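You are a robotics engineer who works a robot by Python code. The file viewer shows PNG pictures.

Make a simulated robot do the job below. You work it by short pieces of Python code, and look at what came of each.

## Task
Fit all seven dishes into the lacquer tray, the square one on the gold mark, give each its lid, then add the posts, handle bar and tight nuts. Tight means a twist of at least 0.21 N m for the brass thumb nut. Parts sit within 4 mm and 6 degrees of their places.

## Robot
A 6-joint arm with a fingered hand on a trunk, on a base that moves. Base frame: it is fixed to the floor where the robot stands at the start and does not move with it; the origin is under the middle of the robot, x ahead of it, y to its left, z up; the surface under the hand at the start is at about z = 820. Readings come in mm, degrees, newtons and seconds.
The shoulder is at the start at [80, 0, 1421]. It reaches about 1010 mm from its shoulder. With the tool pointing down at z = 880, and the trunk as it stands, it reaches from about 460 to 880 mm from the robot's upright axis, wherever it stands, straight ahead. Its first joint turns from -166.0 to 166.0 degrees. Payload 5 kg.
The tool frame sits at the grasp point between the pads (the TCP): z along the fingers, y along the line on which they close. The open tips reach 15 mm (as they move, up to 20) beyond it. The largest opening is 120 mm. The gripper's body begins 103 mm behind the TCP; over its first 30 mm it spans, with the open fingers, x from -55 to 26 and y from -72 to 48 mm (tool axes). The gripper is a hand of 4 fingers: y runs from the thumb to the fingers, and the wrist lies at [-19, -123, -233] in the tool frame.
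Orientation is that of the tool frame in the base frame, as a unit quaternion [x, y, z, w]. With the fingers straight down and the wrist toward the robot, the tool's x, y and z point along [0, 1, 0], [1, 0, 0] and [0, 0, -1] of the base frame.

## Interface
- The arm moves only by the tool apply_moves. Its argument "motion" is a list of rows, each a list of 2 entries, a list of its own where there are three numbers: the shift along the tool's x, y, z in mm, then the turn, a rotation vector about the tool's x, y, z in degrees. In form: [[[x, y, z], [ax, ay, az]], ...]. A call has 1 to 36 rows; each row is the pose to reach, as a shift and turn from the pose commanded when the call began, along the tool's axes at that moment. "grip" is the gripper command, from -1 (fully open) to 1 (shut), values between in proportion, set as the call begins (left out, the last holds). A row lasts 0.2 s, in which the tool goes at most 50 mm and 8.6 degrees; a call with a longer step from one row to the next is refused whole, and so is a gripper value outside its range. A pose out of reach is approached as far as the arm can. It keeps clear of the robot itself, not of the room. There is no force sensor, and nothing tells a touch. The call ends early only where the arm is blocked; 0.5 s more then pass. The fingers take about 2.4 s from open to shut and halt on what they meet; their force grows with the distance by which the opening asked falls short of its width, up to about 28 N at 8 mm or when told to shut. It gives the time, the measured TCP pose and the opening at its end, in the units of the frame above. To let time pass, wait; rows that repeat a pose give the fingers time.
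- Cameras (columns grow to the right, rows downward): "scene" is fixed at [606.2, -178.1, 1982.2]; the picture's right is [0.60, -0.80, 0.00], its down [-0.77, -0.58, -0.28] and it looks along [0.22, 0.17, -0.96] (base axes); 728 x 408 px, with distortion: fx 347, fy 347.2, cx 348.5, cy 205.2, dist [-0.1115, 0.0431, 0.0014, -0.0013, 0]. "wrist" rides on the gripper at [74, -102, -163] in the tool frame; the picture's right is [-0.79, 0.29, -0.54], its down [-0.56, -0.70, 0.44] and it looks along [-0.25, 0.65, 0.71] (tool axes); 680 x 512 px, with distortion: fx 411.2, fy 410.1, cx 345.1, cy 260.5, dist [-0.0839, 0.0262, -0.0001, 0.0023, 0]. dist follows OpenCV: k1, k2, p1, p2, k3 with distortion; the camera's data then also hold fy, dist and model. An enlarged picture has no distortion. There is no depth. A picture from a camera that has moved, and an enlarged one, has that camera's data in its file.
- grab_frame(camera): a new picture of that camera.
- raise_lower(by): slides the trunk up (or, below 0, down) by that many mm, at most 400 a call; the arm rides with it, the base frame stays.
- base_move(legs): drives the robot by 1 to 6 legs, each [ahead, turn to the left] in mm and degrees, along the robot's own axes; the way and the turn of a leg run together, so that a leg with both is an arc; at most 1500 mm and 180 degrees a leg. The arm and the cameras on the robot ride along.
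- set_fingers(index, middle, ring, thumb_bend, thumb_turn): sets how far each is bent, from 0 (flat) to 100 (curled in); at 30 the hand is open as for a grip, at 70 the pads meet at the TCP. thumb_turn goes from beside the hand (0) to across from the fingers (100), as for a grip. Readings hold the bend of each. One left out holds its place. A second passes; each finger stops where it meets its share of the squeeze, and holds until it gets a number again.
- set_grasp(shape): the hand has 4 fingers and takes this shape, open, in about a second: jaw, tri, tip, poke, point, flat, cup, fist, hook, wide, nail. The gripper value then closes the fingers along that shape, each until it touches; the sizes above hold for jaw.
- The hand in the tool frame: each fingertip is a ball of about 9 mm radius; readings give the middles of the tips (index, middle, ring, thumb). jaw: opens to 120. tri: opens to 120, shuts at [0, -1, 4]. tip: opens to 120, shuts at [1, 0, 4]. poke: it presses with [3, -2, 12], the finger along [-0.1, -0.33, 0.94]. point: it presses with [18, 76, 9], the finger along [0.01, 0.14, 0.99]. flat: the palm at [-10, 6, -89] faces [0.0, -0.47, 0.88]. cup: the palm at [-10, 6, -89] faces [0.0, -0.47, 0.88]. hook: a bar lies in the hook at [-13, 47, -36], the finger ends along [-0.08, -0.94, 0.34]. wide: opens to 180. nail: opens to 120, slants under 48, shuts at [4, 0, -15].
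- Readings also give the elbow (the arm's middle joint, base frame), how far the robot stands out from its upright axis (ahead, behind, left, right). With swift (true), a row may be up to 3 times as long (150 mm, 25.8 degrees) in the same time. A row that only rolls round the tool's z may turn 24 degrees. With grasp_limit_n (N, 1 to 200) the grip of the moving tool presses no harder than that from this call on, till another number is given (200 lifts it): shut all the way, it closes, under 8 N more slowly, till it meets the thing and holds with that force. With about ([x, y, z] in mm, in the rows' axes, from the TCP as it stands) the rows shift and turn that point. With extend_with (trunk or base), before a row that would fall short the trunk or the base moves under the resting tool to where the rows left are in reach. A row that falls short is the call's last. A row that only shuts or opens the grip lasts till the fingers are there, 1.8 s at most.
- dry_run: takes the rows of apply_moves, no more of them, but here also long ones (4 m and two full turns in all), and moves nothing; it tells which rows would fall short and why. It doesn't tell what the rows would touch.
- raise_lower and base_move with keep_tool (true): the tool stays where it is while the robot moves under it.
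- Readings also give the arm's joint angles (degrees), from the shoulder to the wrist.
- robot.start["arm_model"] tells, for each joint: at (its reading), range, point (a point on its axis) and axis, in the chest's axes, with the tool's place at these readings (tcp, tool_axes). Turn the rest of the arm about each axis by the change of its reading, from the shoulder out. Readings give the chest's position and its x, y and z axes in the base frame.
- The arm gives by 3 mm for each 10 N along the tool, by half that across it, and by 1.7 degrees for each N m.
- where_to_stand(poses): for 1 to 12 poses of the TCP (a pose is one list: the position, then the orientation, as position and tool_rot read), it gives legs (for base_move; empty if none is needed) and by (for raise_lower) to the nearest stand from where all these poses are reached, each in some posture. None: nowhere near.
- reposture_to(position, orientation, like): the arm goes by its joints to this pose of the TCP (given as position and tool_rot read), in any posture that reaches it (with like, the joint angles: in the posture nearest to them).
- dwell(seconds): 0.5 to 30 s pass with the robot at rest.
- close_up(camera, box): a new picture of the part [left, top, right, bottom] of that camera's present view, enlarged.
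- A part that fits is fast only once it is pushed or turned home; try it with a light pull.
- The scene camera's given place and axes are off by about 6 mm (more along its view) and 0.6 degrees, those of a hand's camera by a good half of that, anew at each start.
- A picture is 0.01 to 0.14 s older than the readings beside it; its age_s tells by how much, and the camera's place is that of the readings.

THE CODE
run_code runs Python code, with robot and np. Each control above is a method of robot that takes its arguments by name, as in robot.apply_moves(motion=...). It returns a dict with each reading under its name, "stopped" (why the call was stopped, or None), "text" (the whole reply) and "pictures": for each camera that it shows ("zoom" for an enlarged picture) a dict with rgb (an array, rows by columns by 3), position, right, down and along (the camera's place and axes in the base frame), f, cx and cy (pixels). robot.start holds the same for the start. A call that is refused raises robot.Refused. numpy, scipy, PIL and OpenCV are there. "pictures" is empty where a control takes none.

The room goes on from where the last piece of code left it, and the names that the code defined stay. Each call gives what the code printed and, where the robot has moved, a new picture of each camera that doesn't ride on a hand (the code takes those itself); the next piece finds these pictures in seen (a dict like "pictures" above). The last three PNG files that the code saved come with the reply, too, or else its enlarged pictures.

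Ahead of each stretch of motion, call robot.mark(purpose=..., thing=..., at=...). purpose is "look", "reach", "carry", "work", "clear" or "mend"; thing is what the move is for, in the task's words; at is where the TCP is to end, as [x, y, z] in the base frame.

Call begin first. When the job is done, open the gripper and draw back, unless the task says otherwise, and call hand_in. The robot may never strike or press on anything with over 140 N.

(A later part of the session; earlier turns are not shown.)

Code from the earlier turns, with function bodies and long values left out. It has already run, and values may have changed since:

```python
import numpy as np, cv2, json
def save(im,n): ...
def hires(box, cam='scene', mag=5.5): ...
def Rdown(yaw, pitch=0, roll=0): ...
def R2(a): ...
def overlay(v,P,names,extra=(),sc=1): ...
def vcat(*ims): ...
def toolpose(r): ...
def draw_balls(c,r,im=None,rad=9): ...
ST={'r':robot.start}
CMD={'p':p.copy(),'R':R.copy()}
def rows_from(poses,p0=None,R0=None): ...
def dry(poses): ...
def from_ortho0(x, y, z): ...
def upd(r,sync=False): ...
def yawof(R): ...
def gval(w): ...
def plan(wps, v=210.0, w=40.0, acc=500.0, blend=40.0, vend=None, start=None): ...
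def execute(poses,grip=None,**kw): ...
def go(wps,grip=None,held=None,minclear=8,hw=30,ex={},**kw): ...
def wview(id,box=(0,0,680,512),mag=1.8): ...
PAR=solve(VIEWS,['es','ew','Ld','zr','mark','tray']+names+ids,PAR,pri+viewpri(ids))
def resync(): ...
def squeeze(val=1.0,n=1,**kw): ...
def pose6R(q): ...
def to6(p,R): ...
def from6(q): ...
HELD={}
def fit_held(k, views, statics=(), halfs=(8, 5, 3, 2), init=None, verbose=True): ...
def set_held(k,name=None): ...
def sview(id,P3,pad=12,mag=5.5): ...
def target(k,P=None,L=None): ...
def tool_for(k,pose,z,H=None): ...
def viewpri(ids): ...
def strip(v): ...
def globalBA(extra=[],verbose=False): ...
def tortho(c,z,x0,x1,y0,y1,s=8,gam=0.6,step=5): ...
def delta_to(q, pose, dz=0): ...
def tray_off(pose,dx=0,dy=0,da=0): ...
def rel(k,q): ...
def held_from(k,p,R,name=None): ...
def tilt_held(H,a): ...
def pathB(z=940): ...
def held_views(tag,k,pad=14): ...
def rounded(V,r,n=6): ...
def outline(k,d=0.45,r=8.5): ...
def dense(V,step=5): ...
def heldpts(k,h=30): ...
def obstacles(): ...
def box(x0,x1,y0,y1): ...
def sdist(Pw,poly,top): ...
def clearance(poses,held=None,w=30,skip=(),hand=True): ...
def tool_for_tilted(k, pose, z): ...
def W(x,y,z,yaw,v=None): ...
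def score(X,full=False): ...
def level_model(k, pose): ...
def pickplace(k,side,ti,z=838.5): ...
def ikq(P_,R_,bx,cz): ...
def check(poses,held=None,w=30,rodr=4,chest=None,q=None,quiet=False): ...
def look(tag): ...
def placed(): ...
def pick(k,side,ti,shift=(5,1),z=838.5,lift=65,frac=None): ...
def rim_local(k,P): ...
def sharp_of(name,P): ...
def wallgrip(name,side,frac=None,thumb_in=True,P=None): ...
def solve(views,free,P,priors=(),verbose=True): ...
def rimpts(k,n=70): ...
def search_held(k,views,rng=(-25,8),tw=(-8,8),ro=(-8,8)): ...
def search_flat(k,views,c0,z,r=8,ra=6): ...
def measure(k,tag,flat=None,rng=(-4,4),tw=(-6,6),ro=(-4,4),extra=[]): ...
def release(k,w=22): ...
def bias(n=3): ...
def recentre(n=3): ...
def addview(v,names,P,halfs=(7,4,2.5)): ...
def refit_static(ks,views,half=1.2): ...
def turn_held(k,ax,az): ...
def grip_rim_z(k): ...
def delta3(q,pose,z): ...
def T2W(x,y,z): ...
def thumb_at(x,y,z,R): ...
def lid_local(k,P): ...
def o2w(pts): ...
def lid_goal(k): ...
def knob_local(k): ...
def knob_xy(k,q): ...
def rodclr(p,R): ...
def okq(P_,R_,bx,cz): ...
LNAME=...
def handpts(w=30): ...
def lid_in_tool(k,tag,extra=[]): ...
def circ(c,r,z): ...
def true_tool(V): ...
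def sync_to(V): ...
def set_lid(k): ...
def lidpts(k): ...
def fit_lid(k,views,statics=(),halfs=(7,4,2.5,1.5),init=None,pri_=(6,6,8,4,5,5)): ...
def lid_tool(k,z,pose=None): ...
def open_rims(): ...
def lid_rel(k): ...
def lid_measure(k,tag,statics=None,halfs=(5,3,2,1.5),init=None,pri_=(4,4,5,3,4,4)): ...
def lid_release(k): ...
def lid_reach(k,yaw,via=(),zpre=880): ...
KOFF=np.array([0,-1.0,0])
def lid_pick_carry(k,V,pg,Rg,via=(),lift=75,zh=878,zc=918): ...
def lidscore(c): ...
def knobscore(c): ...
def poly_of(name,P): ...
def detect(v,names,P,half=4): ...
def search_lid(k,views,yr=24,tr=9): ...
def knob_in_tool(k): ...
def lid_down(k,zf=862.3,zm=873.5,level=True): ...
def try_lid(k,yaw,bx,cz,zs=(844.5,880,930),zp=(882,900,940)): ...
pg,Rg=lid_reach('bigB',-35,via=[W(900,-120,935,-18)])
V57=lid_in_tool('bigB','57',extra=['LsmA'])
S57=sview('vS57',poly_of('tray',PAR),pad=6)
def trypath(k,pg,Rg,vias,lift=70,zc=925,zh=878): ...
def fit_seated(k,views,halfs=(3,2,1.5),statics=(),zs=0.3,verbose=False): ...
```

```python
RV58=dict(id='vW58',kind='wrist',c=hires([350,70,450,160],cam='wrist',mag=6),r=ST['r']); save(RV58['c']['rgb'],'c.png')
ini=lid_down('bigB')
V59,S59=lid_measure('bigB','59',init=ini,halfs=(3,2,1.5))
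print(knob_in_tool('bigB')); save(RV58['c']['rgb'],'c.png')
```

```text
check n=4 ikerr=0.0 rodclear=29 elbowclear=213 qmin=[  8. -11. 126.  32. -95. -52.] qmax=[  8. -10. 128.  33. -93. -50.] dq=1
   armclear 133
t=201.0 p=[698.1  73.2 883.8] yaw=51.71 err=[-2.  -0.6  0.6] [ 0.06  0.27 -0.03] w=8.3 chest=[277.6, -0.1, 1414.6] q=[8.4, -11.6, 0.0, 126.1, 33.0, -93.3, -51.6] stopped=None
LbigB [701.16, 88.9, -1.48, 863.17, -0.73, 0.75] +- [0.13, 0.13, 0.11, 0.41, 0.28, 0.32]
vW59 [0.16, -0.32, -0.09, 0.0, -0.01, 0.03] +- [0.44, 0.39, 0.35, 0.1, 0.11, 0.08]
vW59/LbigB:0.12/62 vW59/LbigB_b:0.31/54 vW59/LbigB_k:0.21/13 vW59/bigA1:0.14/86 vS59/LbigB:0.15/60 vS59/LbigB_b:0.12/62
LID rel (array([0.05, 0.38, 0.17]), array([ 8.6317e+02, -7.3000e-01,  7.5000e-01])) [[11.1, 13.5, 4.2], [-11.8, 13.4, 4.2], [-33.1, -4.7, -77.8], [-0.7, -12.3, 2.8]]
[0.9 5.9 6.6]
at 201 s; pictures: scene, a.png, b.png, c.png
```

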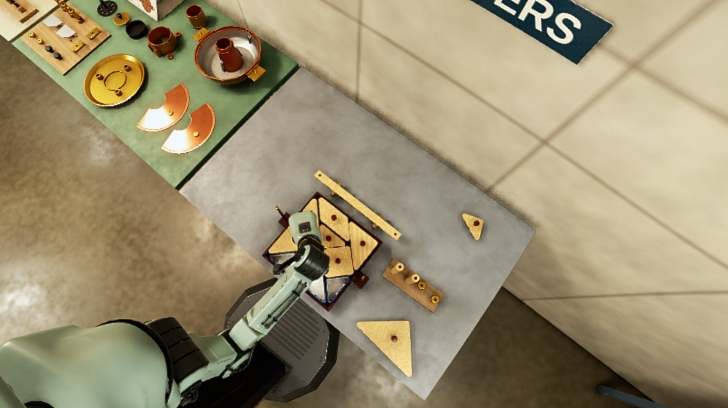

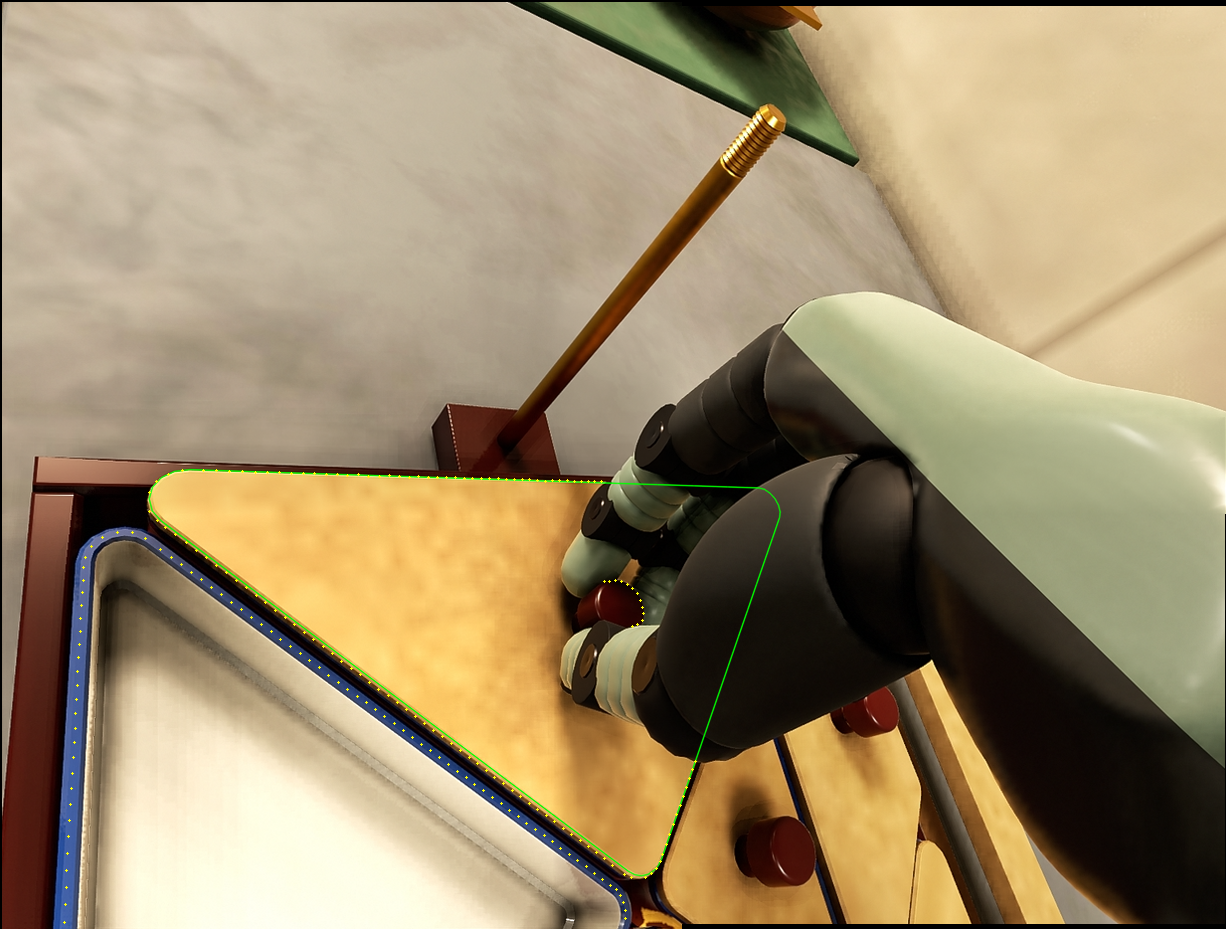

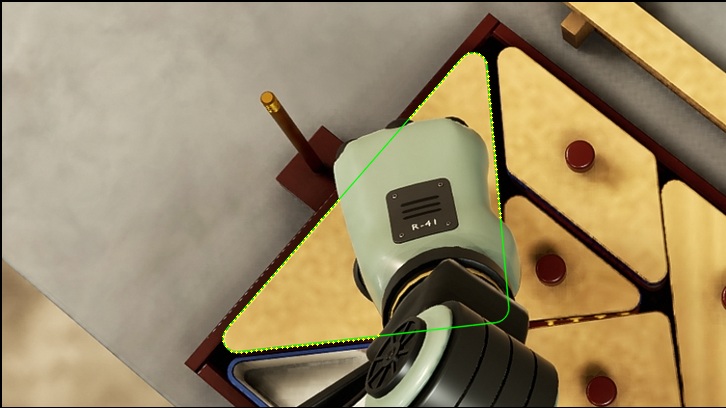

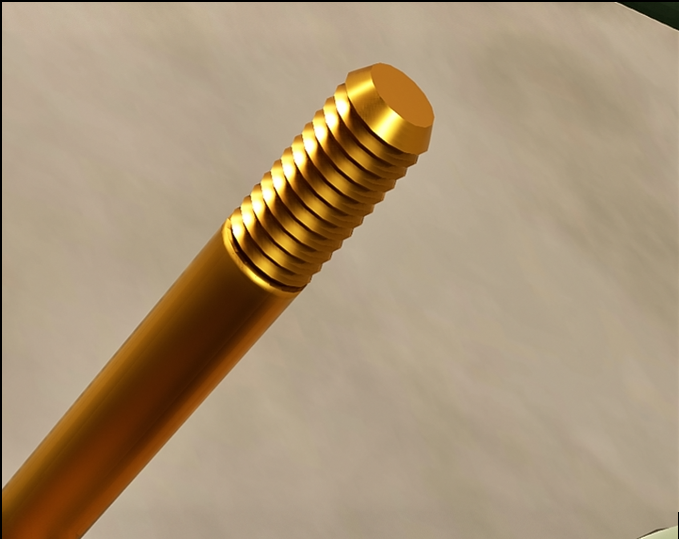

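```python
RV59=dict(id='vW59',kind='wrist',c=hires([370,40,470,130],cam='wrist',mag=6),r=ST['r'])
print(robot.start['arm_model'])
for bx,cz in ((200,1490),(160,1490),(160,1560),(120,1500),(120,1560)):
    print('--- base',bx,cz)
    for yaw in (-50,): try_lid('smA',yaw,bx,cz)
    for yaw in (-30,0,30): try_lid('bigA',yaw,bx,cz)
def yawrange(P_,bx,cz,pitch=0,roll=0):
    ok=[y for y in range(-150,151,10) if okq(P_,Rdown(y,pitch,roll),bx,cz)]
    return (ok[0],ok[-1],len(ok)) if ok else None
for bx in (200,160,120,80,40):
    print(bx,[ (yawrange([698,-166,z],bx,1560),yawrange([707,161,z],bx,1560)) for z in (950,985,1110)], yawrange([785,-290,940],bx,1560),yawrange([786,-384,845],bx,1560),yawrange([883,0,850],bx,1560))
```

```text
{'at': [-44.64, 33.22, 0.0, 95.47, -25.37, -99.51, 33.78], 'range': [[-164.0, 164.0], [-66.0, 124.0], [0.0, 0.0], [2.0, 147.0], [-164.0, 164.0], [-115.0, 115.0], [-172.0, 172.0]], 'point': [[79.9, -0.2, 105.1], [79.9, -0.2, 0.1], [127.5, 46.8, -102.1], [261.7, 179.3, -319.3], [339.3, 256.0, -281.5], [467.6, 382.7, -136.9], [509.7, 382.7, -192.9]], 'axis': [[0.0001, 0.0001, -1.0], [0.7026, -0.7116, 0.0], [0.0, 0.0, 0.0], [0.7026, -0.7116, 0.0], [0.5553, 0.5483, 0.6253], [0.4442, -0.8312, 0.3343], [0.6017, 0.0003, -0.7987]], 'slides': [False, False, False, False, False, False, False], 'tcp': [590.5, 402.2, -370.0], 'tool_axes': [[-0.0001, 1.0, 0.0003], [1.0, 0.0001, -0.0002], [-0.0002, 0.0003, -1.0]]}
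--- base 200 1490
smA -50 -> 66 [ 631. -101.  883.] pick [np.False_, np.False_, np.False_] [ 22.  52.  20. -14. -39.  32.] place [np.True_, np.True_, np.False_] [  35.    1.  101.   38. -106.  -91.] [  35.    3.  109.   40. -113.  -85.]
    pickclear {} rod 35
bigA -30 -> -24 [624.   3. 883.] pick [np.True_, np.True_, np.True_] [ 54.  -1.  97.  16. -62. -28.] place [np.False_, np.False_, np.False_] [ -9. -22. 121. -21. -69.  36.] [ -9. -21. 130. -20. -78.  32.]
    pickclear {} rod 109
bigA 0 -> 6 [624.   4. 883.] pick [np.True_, np.True_, np.True_] [ 60.   6.  88.  32. -76. -63.] place [np.False_, np.False_, np.False_] [  7. -22. 121.   8. -63. -14.] [  7. -21. 130.   8. -73. -12.]
    pickclear {} rod 116
bigA 30 -> 36 [623.   4. 883.] pick [np.True_, np.True_, np.True_] [ 61.  16.  76.  37. -92. -90.] place [np.False_, np.False_, np.False_] [ 18. -16. 117.  30. -79. -54.] [ 18. -14. 125.  29. -88. -49.]
    pickclear {} rod 113
--- base 160 1490
smA -50 -> 66 [ 631. -101.  883.] pick [np.False_, np.False_, np.False_] [ 21.  53.  20. -13. -40.  32.] place [np.True_, np.True_, np.True_] [  32.    6.   95.   38. -103.  -89.] [  32.    7.  103.   40. -111.  -83.]
    pickclear {} rod 35
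bigA -30 -> -24 [624.   3. 883.] pick [np.True_, np.True_, np.True_] [ 50.   3.  93.  13. -61. -23.] place [np.False_, np.False_, np.False_] [ -8. -16. 117. -20. -70.  34.] [ -8. -15. 126. -19. -79.  30.]
    pickclear {} rod 109
bigA 0 -> 6 [624.   4. 883.] pick [np.True_, np.True_, np.True_] [ 56.   9.  84.  31. -73. -59.] place [np.False_, np.False_, np.False_] [  6. -16. 117.   8. -65. -13.] [  6. -15. 126.   7. -75. -11.]
    pickclear {} rod 116
bigA 30 -> 36 [623.   4. 883.] pick [np.True_, np.True_, np.True_] [ 57.  19.  71.  37. -88. -88.] place [np.True_, np.True_, np.True_] [ 16. -10. 112.  29. -78. -51.] [ 16.  -9. 121.  28. -87. -46.]
    pickclear {} rod 113
--- base 160 1560
smA -50 -> 66 [ 631. -101.  883.] pick [np.False_, np.False_, np.False_] [ 21.  50.  20. -11. -36.  30.] place [np.True_, np.True_, np.True_] [ 32.   6.  83.  37. -94. -97.] [  32.    6.   93.   38. -102.  -91.]
    pickclear {} rod 35
bigA -30 -> -24 [624.   3. 883.] pick [np.True_, np.True_, np.True_] [ 50.   4.  79.  16. -49. -26.] place [np.False_, np.False_, np.False_] [ -8. -16. 105. -22. -59.  39.] [ -8. -16. 115. -20. -68.  35.]
    pickclear {} rod 109
bigA 0 -> 6 [624.   4. 883.] pick [np.True_, np.True_, np.True_] [ 56.  11.  70.  34. -63. -67.] place [np.False_, np.False_, np.False_] [  6. -16. 105.   9. -53. -14.] [  6. -16. 115.   8. -63. -13.]
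    pickclear {} rod 116
bigA 30 -> 36 [623.   4. 883.] pick [np.True_, np.True_, np.True_] [ 57.  22.  54.  38. -77. -96.] place [np.True_, np.True_, np.True_] [ 16. -10. 100.  30. -68. -57.] [ 16. -10. 110.  29. -77. -52.]
    pickclear {} rod 113
--- base 120 1500
smA -50 -> 66 [ 631. -101.  883.] pick [np.False_, np.False_, np.False_] [ 20.  54.  20. -12. -41.  31.] place [np.True_, np.True_, np.True_] [ 29.  11.  87.  37. -99. -89.] [  29.   12.   96.   39. -107.  -83.]
    pickclear {} rod 35
bigA -30 -> -24 [624.   3. 883.] pick [np.True_, np.True_, np.True_] [ 46.   6.  86.  11. -57. -19.] place [np.True_, np.True_, np.True_] [ -7. -10. 111. -20. -69.  33.] [ -7.  -9. 119. -19. -78.  30.]
    pickclear {} rod 109
bigA 0 -> 6 [624.   4. 883.] pick [np.True_, np.True_, np.True_] [ 52.  13.  78.  30. -69. -57.] place [np.True_, np.True_, np.True_] [  5. -11. 111.   7. -64. -12.] [  5.  -9. 120.   7. -74. -11.]
    pickclear {} rod 116
bigA 30 -> 36 [623.   4. 883.] pick [np.True_, np.True_, np.True_] [ 53.  23.  63.  37. -83. -87.] place [np.True_, np.True_, np.True_] [ 14.  -5. 105.  28. -76. -50.] [ 14.  -4. 114.  27. -85. -46.]
    pickclear {} rod 113
--- base 120 1560
smA -50 -> 66 [ 631. -101.  883.] pick [np.False_, np.False_, np.False_] [ 20.  51.  20. -11. -37.  30.] place [np.True_, np.True_, np.True_] [ 29.  11.  76.  37. -91. -95.] [ 29.  11.  87.  37. -99. -89.]
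    pickclear {} rod 35
bigA -30 -> -24 [624.   3. 883.] pick [np.True_, np.True_, np.True_] [ 46.   8.  74.  13. -47. -21.] place [np.True_, np.True_, np.True_] [ -7. -10. 100. -21. -59.  37.] [ -7. -10. 110. -20. -68.  33.]
    pickclear {} rod 109
bigA 0 -> 6 [624.   4. 883.] pick [np.True_, np.True_, np.True_] [ 52.  15.  65.  33. -59. -64.] place [np.True_, np.True_, np.True_] [  5. -10. 101.   8. -54. -13.] [  5. -11. 111.   7. -64. -12.]
    pickclear {} rod 116
bigA 30 -> 36 [623.   4. 883.] pick [np.True_, np.True_, np.True_] [ 53.  27.  46.  39. -73. -95.] place [np.True_, np.True_, np.True_] [ 14.  -5.  95.  30. -67. -55.] [ 14.  -5. 105.  28. -76. -51.]
    pickclear {} rod 113
200 [((-120, 80, 21), (-80, 130, 22)), ((-110, 70, 19), (-70, 110, 19)), ((-80, 40, 13), (-40, 80, 13))] (-150, 70, 23) (-90, 0, 10) (-70, 60, 14)
160 [((-120, 90, 22), (-80, 140, 23)), ((-110, 80, 20), (-70, 120, 20)), ((-80, 40, 13), (-40, 80, 13))] (-130, 50, 19) (-70, -10, 7) (-60, 40, 11)
120 [((-130, 130, 27), (-140, 150, 27)), ((-120, 90, 22), (-80, 130, 22)), ((-80, 50, 14), (-50, 90, 15))] (-110, 40, 16) None (-30, 10, 5)
80 [((-150, 100, 26), (-110, 120, 24)), ((-130, 110, 25), (-120, 140, 27)), ((-90, 60, 16), (-60, 100, 17))] (-90, 20, 12) None None
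40 [((-120, 70, 20), (-90, 100, 20)), ((-140, 90, 24), (-100, 110, 22)), ((-90, 70, 17), (-60, 110, 18))] (-70, 0, 8) None None
at 201 s; pictures: 730_zoom.png, 731_zoom.png
```

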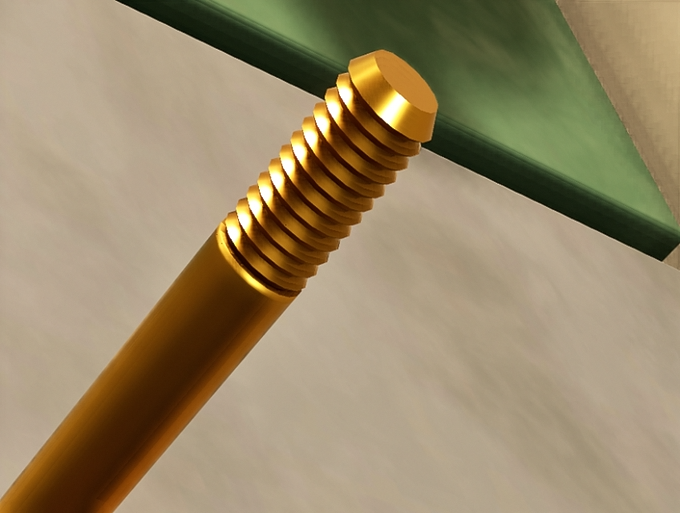

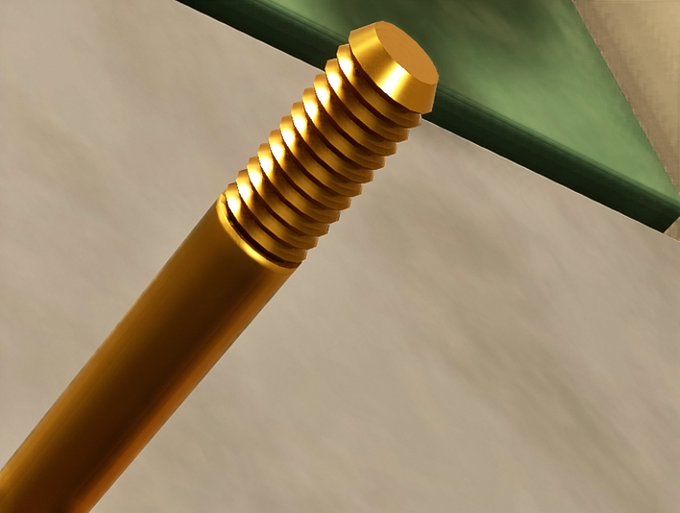

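```python
k='smA'
for yaw in (-45,-50,-55):
  for cz in (1340,1355):
    ka=knob_xy(k,PAR['L'+k]); Rg=Rdown(yaw); pg=np.r_[ka,844.5]-Rg@KOFF
    q,e=ikq(pg,Rg,278,cz); print(yaw,cz,pg.round(),q.round(),e)
    check([(pg+[0,0,z],Rg) for z in (36,20,0)],chest=[278,0,cz],q=q)
```

```text
-45 1340 [1082. -362.  844.] [ 25.  53.  35. -15. -54.  25.] 0.0006078165174909016
check n=3 ikerr=0.0 rodclear=253 elbowclear=235 qmin=[ 25.  52.  35. -15. -61.  23.] qmax=[ 25.  53.  43. -14. -54.  25.] dq=5
   armclear 61
-45 1355 [1082. -362.  844.] [ 25.  54.  31. -16. -51.  26.] 0.001322379687572211
check n=3 ikerr=0.0 rodclear=253 elbowclear=251 qmin=[ 25.  52.  31. -16. -58.  24.] qmax=[ 25.  54.  40. -14. -51.  26.] dq=6
   armclear 76
-50 1340 [1082. -362.  844.] [ 24.  54.  33. -19. -55.  32.] 0.0025698372323566783
check n=3 ikerr=0.0 rodclear=256 elbowclear=240 qmin=[ 24.  53.  33. -19. -62.  30.] qmax=[ 24.  54.  42. -17. -55.  32.] dq=5
   armclear 66
-50 1355 [1082. -362.  844.] [ 24.  55.  28. -20. -51.  34.] 0.007408140114364181
check n=3 ikerr=0.0 rodclear=256 elbowclear=256 qmin=[ 24.  53.  28. -20. -59.  31.] qmax=[ 24.  55.  39. -18. -51.  34.] dq=6
   armclear 81
-55 1340 [1082. -362.  844.] [ 23.  55.  30. -23. -55.  40.] 0.01926387866631223
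check n=3 ikerr=0.0 rodclear=260 elbowclear=246 qmin=[ 23.  54.  30. -23. -63.  36.] qmax=[ 23.  55.  40. -21. -55.  40.] dq=6
   armclear 73
-55 1355 [1082. -362.  844.] [ 23.  57.  24. -24. -51.  42.] 0.002177433942754818
check n=3 ikerr=0.0 rodclear=260 elbowclear=263 qmin=[ 23.  54.  24. -24. -60.  38.] qmax=[ 23.  57.  36. -22. -51.  42.] dq=8
   armclear 88
at 201 s; pictures: none, as the robot has not moved
```

```python
lid_release('bigB')
k='smA'; ka=knob_xy(k,PAR['L'+k]); Rg=Rdown(-50); pg=np.r_[ka,844.5]-Rg@KOFF
robot.mark(purpose='reach',thing=LNAME[k],at=[float(v) for v in pg])
wps=[(CMD['p']+[0,0,38],CMD['R'],110),W(800,20,945,25),W(960,-150,955,-20),(np.r_[pg[:2],952],Rg)]
ps=plan(wps,blend=14); print(clearance(ps[2:],w=32))
go(wps,blend=14,grip=gval(34))
def trunk(by):
    z0=ST['r']['chest position'][2]; r=robot.raise_lower(by=by); CMD['p']=CMD['p']+[0,0,by]; upd(r); return r
trunk(-70); resync()
V60=lid_in_tool('smA','60'); save(overlay(V60,PAR,['LsmA']),'a.png')
```

```text
t=203.1 p=[699.6  73.6 885.9] yaw=51.71 err=[-0.5 -0.1  1.2] [ 0.06  0.27 -0.03] w=33.2 chest=[277.8, 0.0, 1414.6] q=[8.4, -11.5, 0.0, 126.2, 33.0, -93.4, -51.5] stopped=None
[[11.2, 25.0, 3.9], [-11.9, 25.1, 4.9], [-32.8, -9.5, -65.6], [0.4, -26.6, 3.4]]
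bias [-0.5 -0.1  1.2]
{'knobbigB': (36.7, 0), 'knobpar': (38.9, 1), 'knobsmB': (39.5, 1)}
check n=18 ikerr=0.0 rodclear=29 elbowclear=146 qmin=[  8. -11.  41. -18. -99. -50.] qmax=[ 24.  53. 130.  33. -61.  30.] dq=12
   armclear 78
t=207.4 p=[1079.3 -362.6  953.6] yaw=-50.12 err=[-2.6 -0.2  1.6] [ 0.11  0.04 -0.12] w=33.5 chest=[277.7, 0.0, 1414.6] q=[24.1, 52.3, 0.0, 42.4, -17.4, -61.8, 29.6] stopped=None
t=208.8 p=[1080.6 -363.2  884. ] yaw=-50.12 err=[-1.3 -0.8  2. ] [ 0.11  0.04 -0.12] w=33.5 chest=[279.0, -0.8, 1345.6] q=[24.2, 52.4, 0.0, 42.2, -17.4, -61.7, 29.7] stopped=None
vW60 [ 0.22 -0.28 -0.44 -0.24 -0.18 -0.09] 76
at 209 s; pictures: scene, a.png
```

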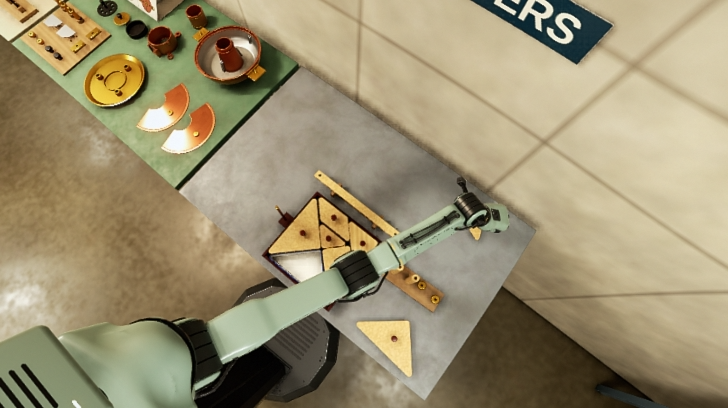

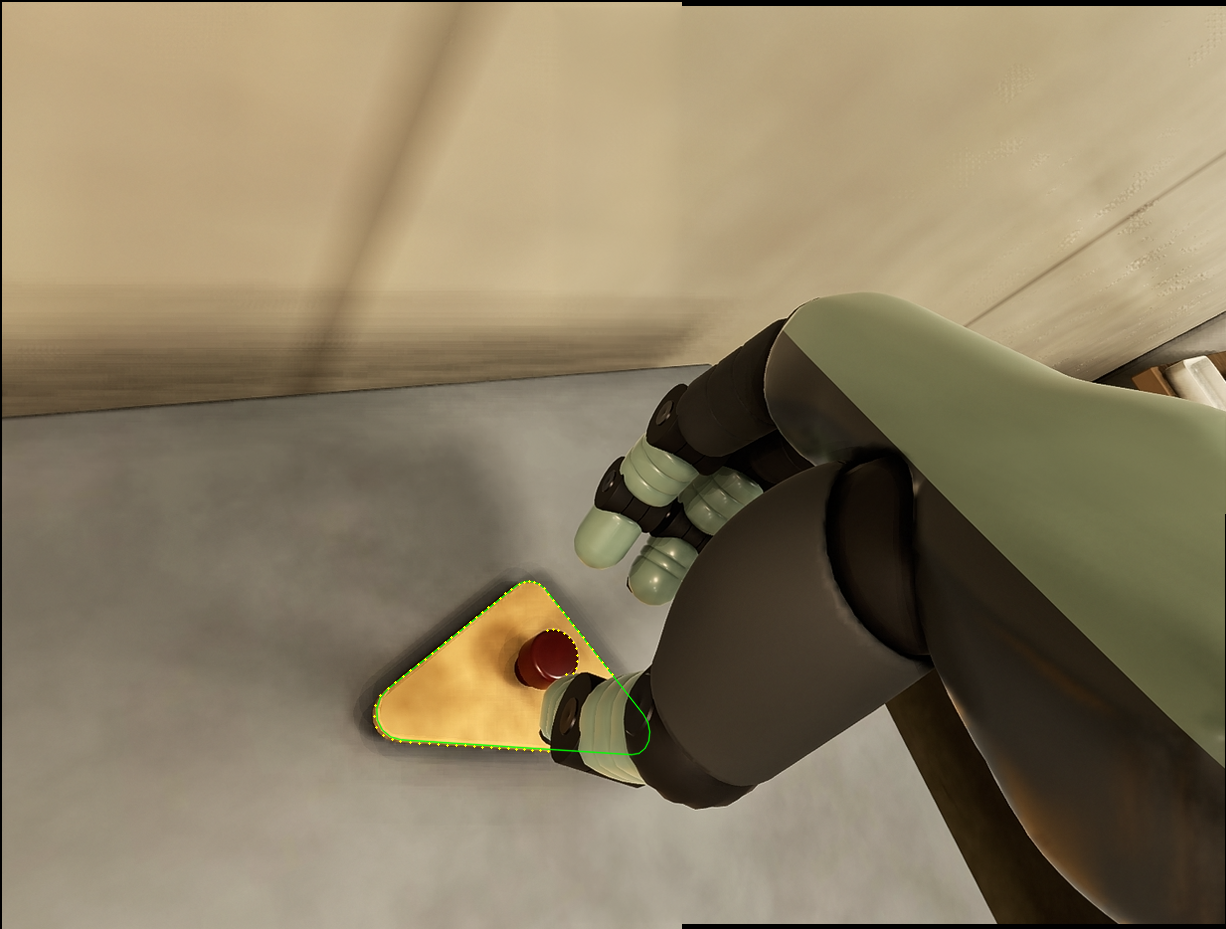

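```python
sync_to(V60)
go([(pg+[0,0,15],Rg),(pg,Rg)],v=80,blend=5)
squeeze(n=4); set_lid('smA')
pp,Rp=lid_tool('smA',878); robot.mark(purpose='carry',thing=LNAME['smA'],at=[float(v) for v in pp-[0,0,14]])
trunk(160)
r=robot.base_move(legs=[[-120,0]]); upd(r,sync=True); print(r['chest axes'],r['fingertips'])
hp=lidpts('smA'); pp,Rp=lid_tool('smA',878); print(pp,yawof(Rp))
for via in ([W(860,-130,1000,-10),W(700,-50,950,45)],[W(880,-150,985,-15),W(720,-45,945,40)]):
    wps=list(via)+[(np.r_[pp[:2],925],Rp),(pp,Rp,80)]
    ps=plan(wps,blend=14,v=200,acc=450); print(clearance(ps[2:],hp,w=10)); check(ps,hp,10)
```

```text
cmd->true [ 0.6 -0.6  1.1] [-0.24 -0.2  -0.01]
check n=3 ikerr=0.0 rodclear=256 elbowclear=245 qmin=[ 24.  53.  33. -19. -60.  30.] qmax=[ 24.  54.  40. -18. -54.  33.] dq=4
   armclear 70
t=209.8 p=[1081.5 -361.9  845.1] yaw=-50.12 err=[-0.4  0.5  0.6] [-0.03 -0.25 -0.12] w=33.8 chest=[277.9, -0.9, 1346.0] q=[24.0, 53.7, 0.0, 33.1, -19.0, -54.1, 32.8] stopped=None
t=211.1 p=[1083.3 -363.4  847.6] yaw=-50.02 err=[ 1.4 -1.   3.1] [-0.21 -0.44 -0.01] w=13.4 chest=[278.1, -1.2, 1345.9] q=[24.0, 53.7, 0.0, 33.2, -19.2, -53.9, 32.9] stopped=None
[[12.4, 10.6, 6.2], [-12.4, 9.5, 4.8], [-32.8, -9.5, -65.6], [-0.7, -27.6, 3.8]] [67.0, 69.0, 95.0, 59.0, 100.0]
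t=213.7 p=[1079.9 -361.9 1003. ] yaw=-50.01 err=[-2.   0.5 -1.5] [ 0.    0.   -0.01] w=7.9 chest=[280.0, -1.3, 1505.3] q=[24.0, 53.8, 0.0, 32.3, -19.2, -53.7, 32.9] stopped=None
t=215.6 p=[ 963.1 -359.6 1002.2] yaw=-50.01 err=[0. 0. 0.] [0. 0. 0.] w=7.9 chest=[160.7, -0.6, 1505.6] q=[24.0, 53.8, 0.0, 32.4, -19.1, -53.7, 32.9] stopped=None
[[1.0, 0.0014, -0.0007], [-0.0014, 1.0, 0.0001], [0.0007, -0.0001, 1.0]] [[11.1, 5.8, 2.8], [-12.4, 6.4, 5.5], [-32.0, -5.2, -77.8], [0.5, -20.1, 2.4]]
[631.08415246 -99.22084058 899.97562094] 65.8685604487438
{'knobsq': (22.7, 13), 'lidsq': (7.0, 16), 'bigA1': (10.2, 16), 'smA1': (7.7, 16), 'sq1': (9.5, 16), 'wall': (18.6, 16), 'med1': (33.1, 16), 'lidmed': (32.0, 16), 'floor': (39.7, 16)}
check n=19 ikerr=0.0 rodclear=40 elbowclear=272 qmin=[  15.    6.   40.  -17. -106.  -89.] qmax=[ 32.  50. 103.  39. -57.  30.] dq=12
   armclear 129
{'posts': (34.8, 5), 'knobsq': (19.5, 12), 'knobmed': (36.0, 10), 'knobsmB': (33.9, 11), 'bigA1': (10.2, 16), 'smA1': (7.7, 16), 'sq1': (9.5, 16), 'lidsq': (7.0, 16), 'lidmed': (32.0, 16), 'wall': (18.6, 16), 'med1': (33.1, 16), 'floor': (39.7, 16)}
check n=19 ikerr=0.0 rodclear=40 elbowclear=273 qmin=[  15.    6.   39.  -17. -105.  -89.] qmax=[ 32.  50. 102.  39. -57.  30.] dq=11
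   armclear 129
at 216 s; pictures: scene
```

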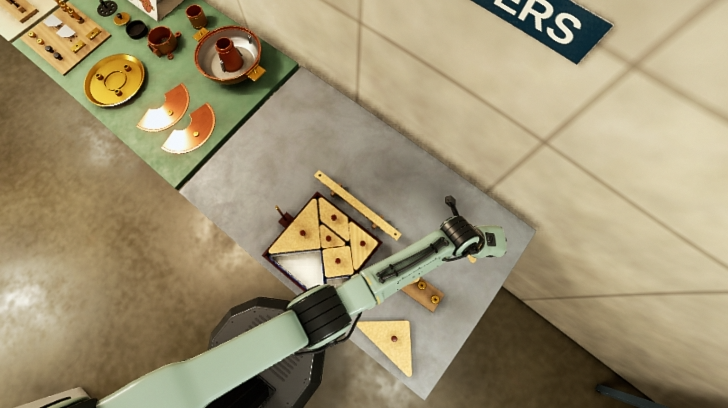

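```python
HELD['LsmA']=(HELD['LsmA'][0]+[0,-6,0],HELD['LsmA'][1])
hp=lidpts('smA'); pp,Rp=lid_tool('smA',881)
wps=[W(860,-130,1000,-10),W(700,-50,950,45),(np.r_[pp[:2],928],Rp),(pp,Rp,80)]
go(wps,held=hp,hw=10,blend=14,v=200,acc=450)
V61,S61=lid_measure('smA','61'); print(knob_in_tool('smA'))
```

```text
check n=19 ikerr=0.0 rodclear=40 elbowclear=272 qmin=[  15.    6.   40.  -17. -105.  -88.] qmax=[ 31.  50. 103.  39. -57.  30.] dq=12
   armclear 129
t=219.9 p=[633.2 -96.4 901.7] yaw=66.21 err=[-0.3 -2.7 -1.3] [-0.01  0.01  0.34] w=6.1 chest=[159.3, 0.2, 1505.3] q=[31.2, 6.0, 0.0, 95.3, 38.3, -103.4, -88.7] stopped=None
LsmA [632.41, -104.77, -3.66, 880.46, -0.17, 0.58] +- [0.22, 0.27, 0.29, 1.44, 3.56, 1.62]
vW61 [-0.9, 0.34, 0.44, 0.06, 0.14, 0.06] +- [0.44, 0.45, 0.28, 0.09, 0.09, 0.07]
vW61/LsmA:0.05/19 vW61/LsmA_b:0.03/22 vW61/bigA1:0.12/160 vW61/smA1:0.17/35 vS61/LsmA:0.17/12 vS61/LsmA_b:0.16/3
LID rel (array([ 2.22,  2.35, -1.82]), array([ 8.8046e+02, -1.7000e-01,  5.8000e-01])) [[10.6, 5.5, 4.5], [-10.8, 6.3, 5.3], [-32.0, -5.2, -77.8], [0.5, -20.1, 2.4]]
[-1.  -3.   7.2]
at 220 s; pictures: scene, a.png, b.png
```

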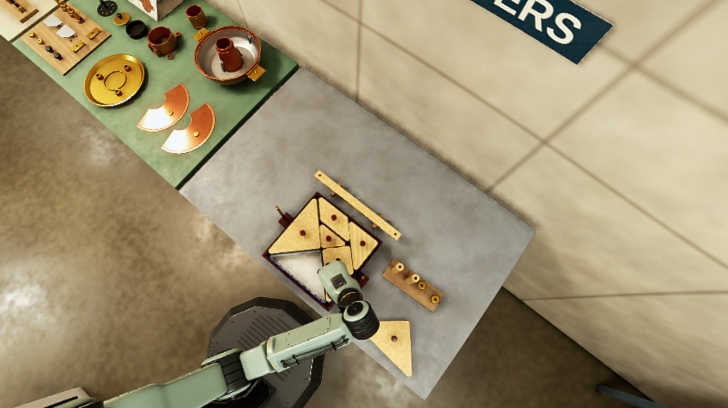

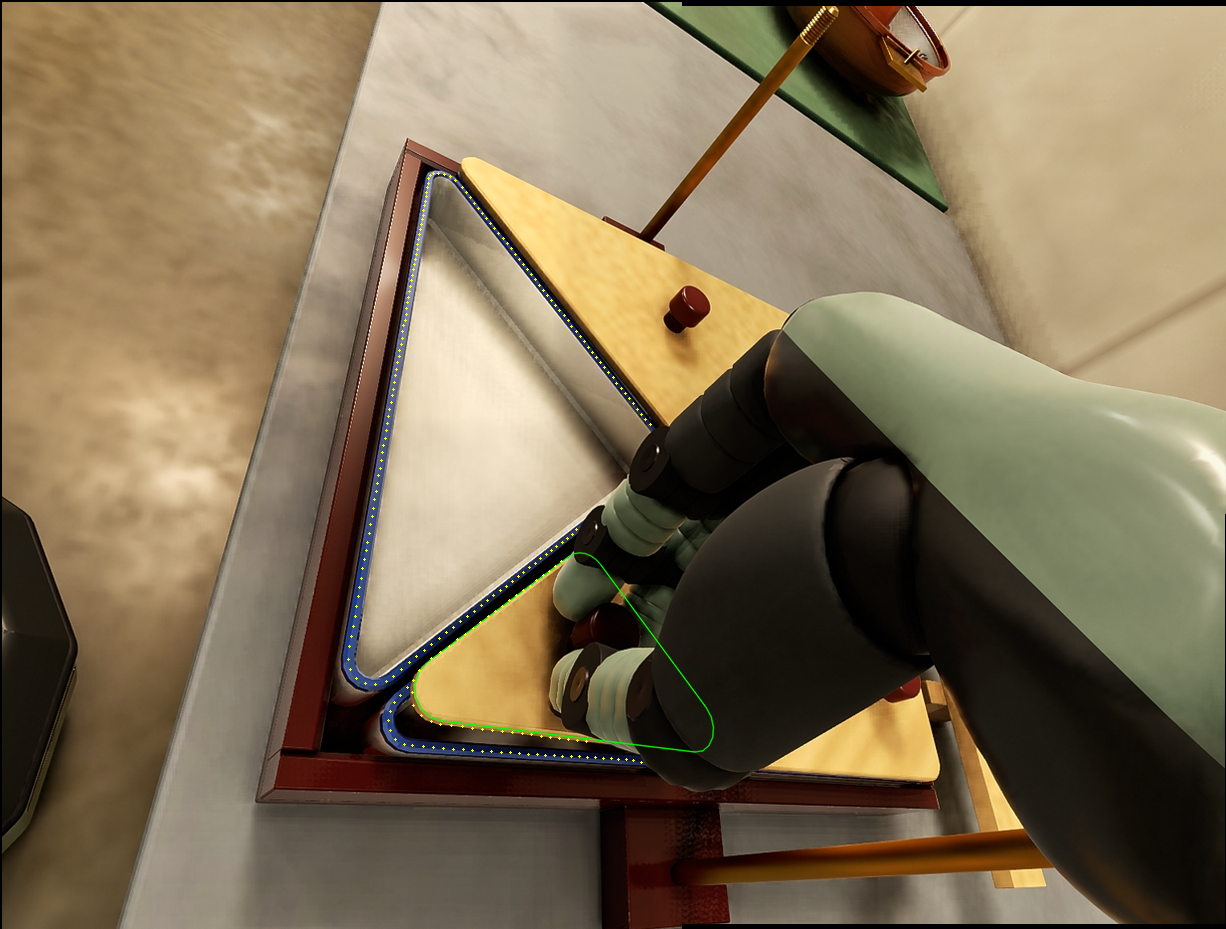

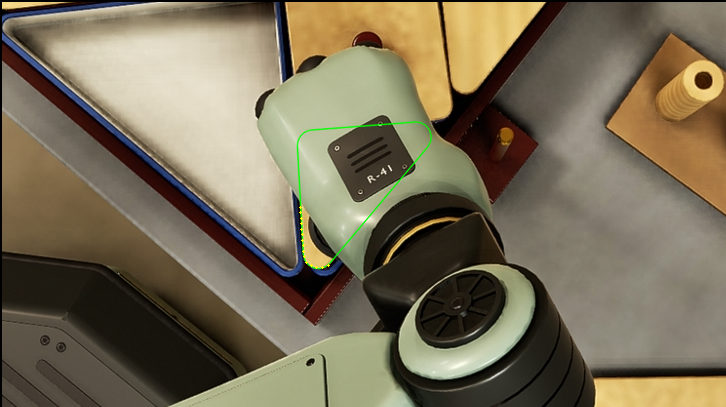

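```python
ini=lid_down('smA',zf=862.6)
V62,S62=lid_measure('smA','62',init=ini,halfs=(3,2,1.5)); print(knob_in_tool('smA'))
```

```text
check n=4 ikerr=0.0 rodclear=38 elbowclear=295 qmin=[  31.    6.   93.   38. -103.  -92.] qmax=[  31.    6.   95.   39. -102.  -90.] dq=1
   armclear 116
t=220.9 p=[ 631.  -100.   883.3] yaw=67.63 err=[ 0.3 -3.9 -1.9] [-0.2  -0.01 -0.07] w=6.1 chest=[159.5, 0.1, 1505.4] q=[31.8, 6.0, 0.0, 92.5, 38.2, -102.1, -92.4] stopped=None
LsmA [630.21, -107.81, -2.27, 865.45, -1.65, -0.29] +- [0.19, 0.3, 0.28, 1.65, 3.29, 1.41]
vW62 [-1.03, 0.99, 0.15, 0.16, 0.16, 0.05] +- [0.43, 0.44, 0.35, 0.09, 0.09, 0.08]
vW62/LsmA_b:0.06/41 vW62/bigA1:0.08/154 vS62/LsmA:0.19/11 vS62/LsmA_b:0.10/3
LID rel (array([ 0.01, -0.69, -0.43]), array([ 8.6545e+02, -1.6500e+00, -2.9000e-01])) [[10.6, 5.5, 4.5], [-10.8, 6.3, 5.3], [-32.0, -5.2, -77.8], [0.5, -20.1, 2.4]]
[-0.2 -2.3  4. ]
at 221 s; pictures: scene, a.png, b.png
```

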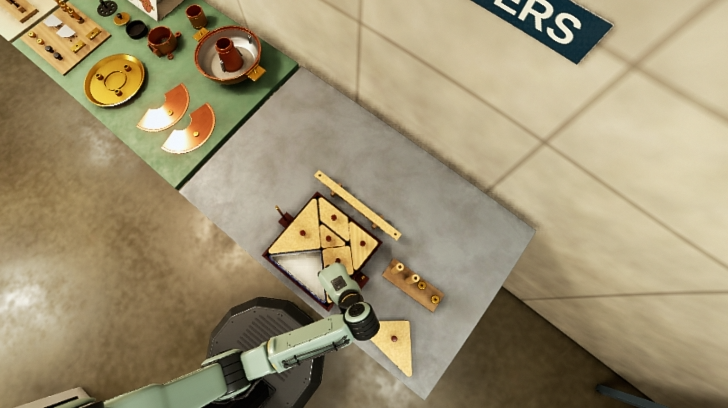

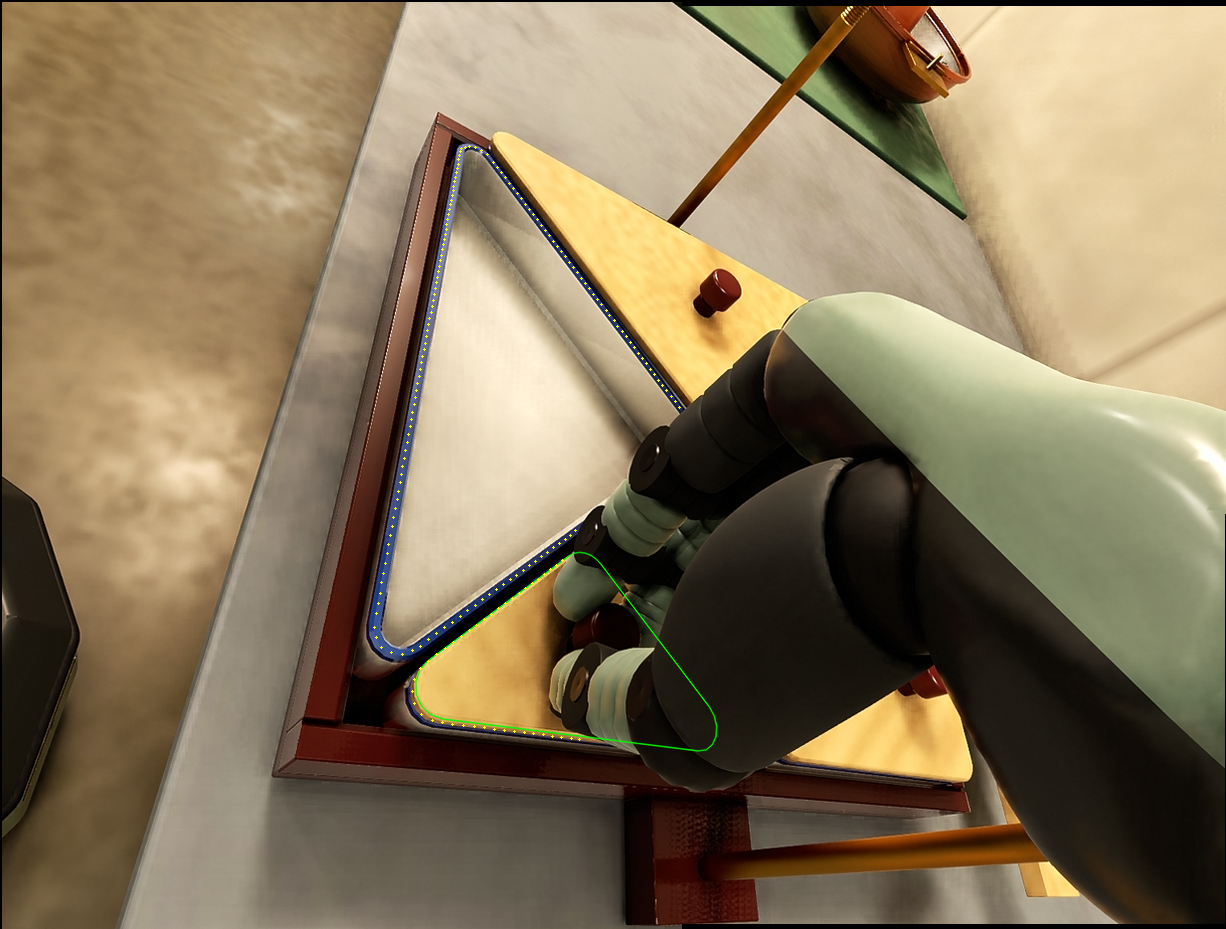

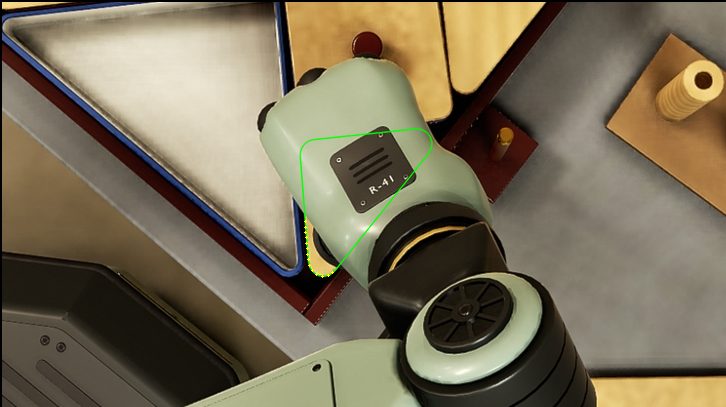

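```python
robot.mark(purpose='work',thing=LNAME['smA'],at=[float(v) for v in CMD['p']+[0,0,-2.5]])
execute([(CMD['p']+[0,0.3,-2.5],CMD['R'])])
V63,S63=lid_measure('smA','63',init=np.r_[PAR['LsmA'][:3],863.8,0,0],halfs=(3,2,1.5)); print(knob_in_tool('smA'))
for yaw in (25,30,40,50): try_lid('bigA',yaw,160,1505)
```

```text
t=221.3 p=[630.9 -99.6 883. ] yaw=67.63 err=[ 0.2 -3.8  0.3] [-0.22 -0.12 -0.07] w=6.1 chest=[158.8, 0.3, 1505.5] q=[31.7, 5.9, 0.0, 92.4, 38.2, -101.9, -92.5] stopped=None
LsmA [630.13, -107.46, -2.25, 864.19, -3.74, -0.01] +- [0.19, 0.26, 0.29, 1.44, 2.5, 1.39]
vW63 [-0.35, 0.82, 0.0, 0.09, 0.11, 0.06] +- [0.43, 0.44, 0.35, 0.09, 0.09, 0.08]
vW63/LsmA_b:0.05/40 vW63/LsmA_k:0.63/1 vW63/bigA1:0.06/154 vS63/LsmA:0.17/11 vS63/LsmA_b:0.12/3
LID rel (array([-0.07, -0.33, -0.41]), array([ 8.6419e+02, -3.7400e+00, -1.0000e-02])) [[10.6, 6.6, 4.5], [-11.1, 6.2, 3.5], [-32.0, -5.2, -77.8], [0.5, -20.1, 2.4]]
[-0.1 -1.9  5.2]
bigA 25 -> 31 [624.   4. 883.] pick [np.True_, np.True_, np.True_] [ 57.  17.  70.  37. -84. -85.] place [np.True_, np.True_, np.True_] [ 15. -12. 111.  26. -73. -47.] [ 15. -11. 120.  26. -82. -43.]
    pickclear {} rod 115
bigA 30 -> 36 [623.   4. 883.] pick [np.True_, np.True_, np.True_] [ 57.  19.  68.  37. -86. -89.] place [np.True_, np.True_, np.True_] [ 16. -10. 110.  29. -76. -52.] [ 16.  -9. 119.  28. -85. -48.]
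    pickclear {} rod 113
bigA 40 -> 46 [623.   4. 883.] pick [np.True_, np.True_, np.True_] [ 56.  23.  62.  37. -90. -98.] place [np.True_, np.True_, np.True_] [ 17.  -8. 107.  33. -82. -62.] [ 17.  -6. 116.  32. -90. -57.]
    pickclear {} rod 111
bigA 50 -> 56 [623.   4. 883.] pick [np.True_, np.True_, np.True_] [  56.   27.   56.   35.  -93. -107.] place [np.True_, np.True_, np.True_] [ 18.  -5. 104.  35. -88. -71.] [ 18.  -4. 113.  36. -96. -66.]
    pickclear {} rod 106
at 221 s; pictures: scene, a.png, b.png
```

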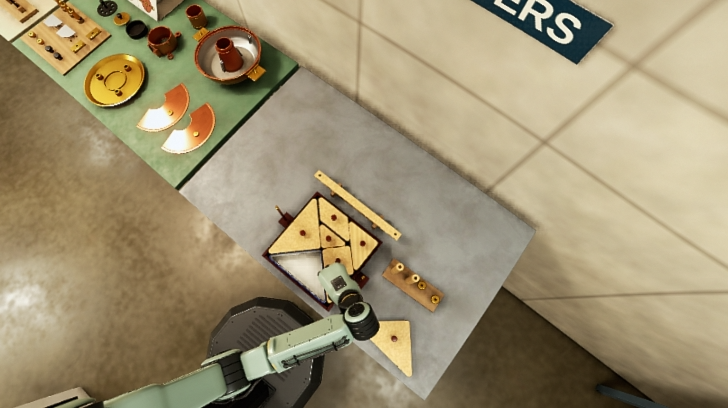

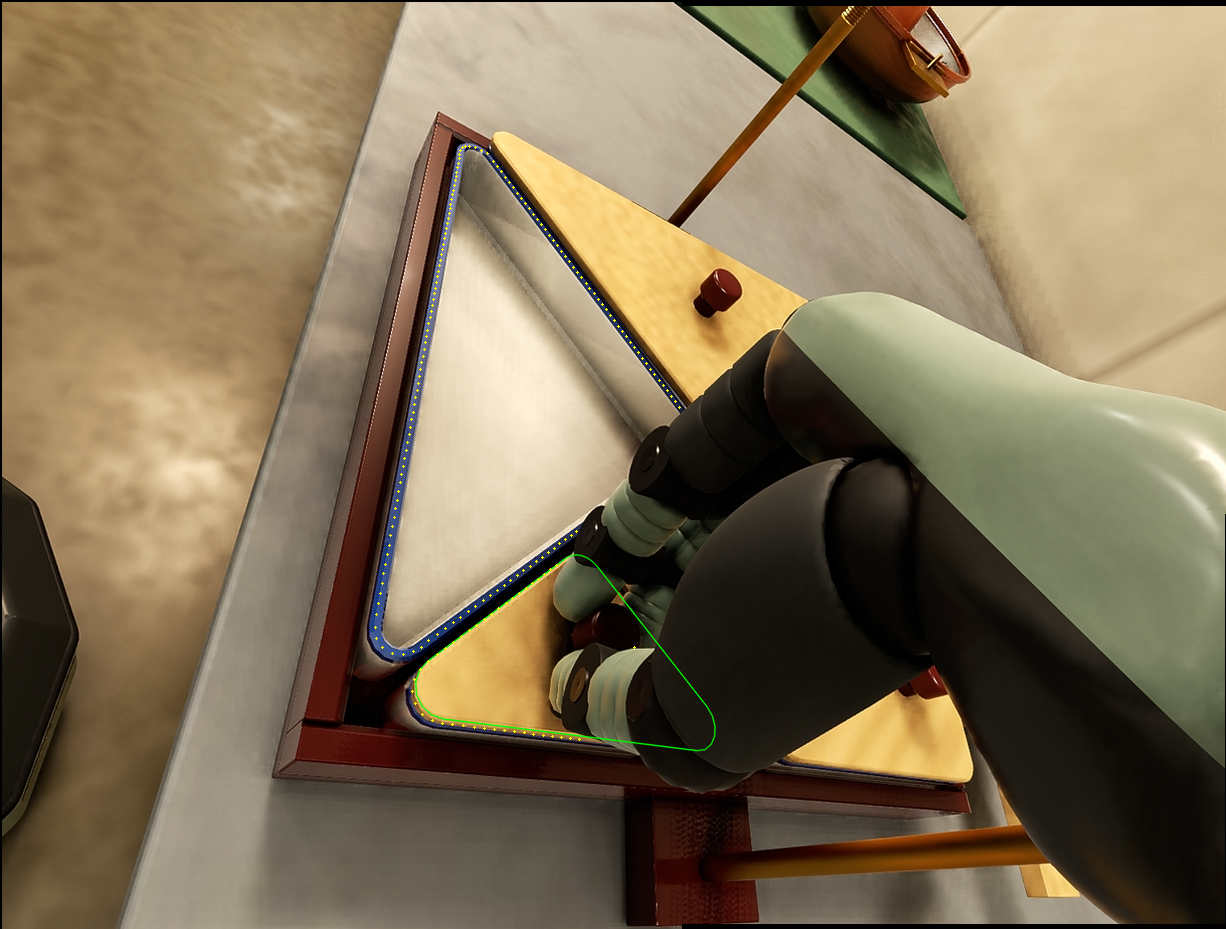

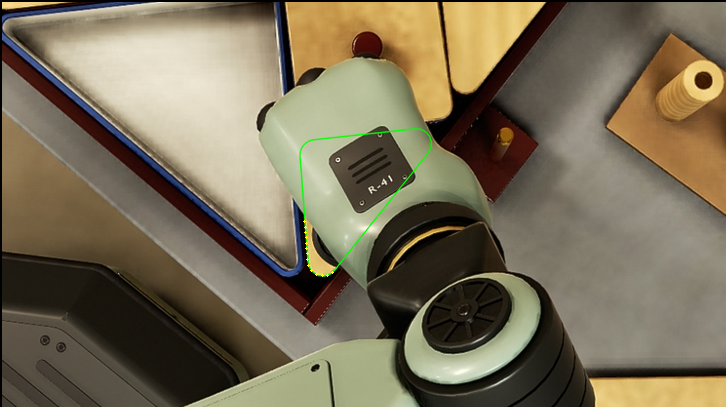

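```python
lid_release('smA')
pg,Rg=lid_reach('bigA',30,via=[W(600,-170,920,55)])
V64=lid_in_tool('bigA','64'); save(overlay(V64,PAR,['LbigA']),'a.png')
S64=sview('vS64',poly_of('tray',PAR),pad=6); save(S64['c']['rgb'],'b.png')
trypath('bigA',pg,Rg,[[W(575,-300,925,32),W(580,-60,930,36)],[W(590,-280,925,32),W(590,-80,930,36)]],zc=925,zh=880)
```

```text
t=223.8 p=[630.2 -98.7 883.7] yaw=67.63 err=[-0.5 -2.8 -0.5] [-0.2  -0.01 -0.07] w=32.7 chest=[159.4, 0.1, 1505.3] q=[31.7, 5.8, 0.0, 92.6, 38.1, -102.0, -92.4] stopped=None
[[11.1, 27.9, 5.2], [-10.2, 19.6, 2.0], [-33.3, -7.5, -72.4], [-0.9, -28.2, 2.8]]
bias [-0.5 -2.8 -0.5]
{'knobsmA': (19.6, 0)}
check n=10 ikerr=0.0 rodclear=32 elbowclear=294 qmin=[  32.    6.   75.   37. -107.  -91.] qmax=[ 57.  19.  99.  39. -91. -84.] dq=5
   armclear 126
t=226.3 p=[ 616.4 -346.6  881.5] yaw=30.16 err=[1.9 0.8 1.5] [ 0.04 -0.16  0.16] w=33.3 chest=[159.5, 0.5, 1505.3] q=[56.9, 18.8, 0.0, 74.5, 37.1, -90.9, -85.6] stopped=None
vW64 [-1.59  1.08 -0.76 -0.08 -0.26 -0.12] 144
{'knobsmA': (15.2, 7), 'knobsq': (38.1, 9)}
check n=15 ikerr=0.0 rodclear=48 elbowclear=304 qmin=[  16.  -11.   70.   28. -101.  -88.] qmax=[ 57.  19. 119.  38. -79. -50.] dq=8
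   armclear 178
{'knobsmA': (14.4, 6), 'knobsq': (29.3, 8)}
check n=15 ikerr=0.0 rodclear=36 elbowclear=303 qmin=[ 16. -10.  70.  28. -99. -88.] qmax=[ 57.  19. 117.  37. -79. -50.] dq=8
   armclear 178
at 226 s; pictures: scene, a.png, b.png
```

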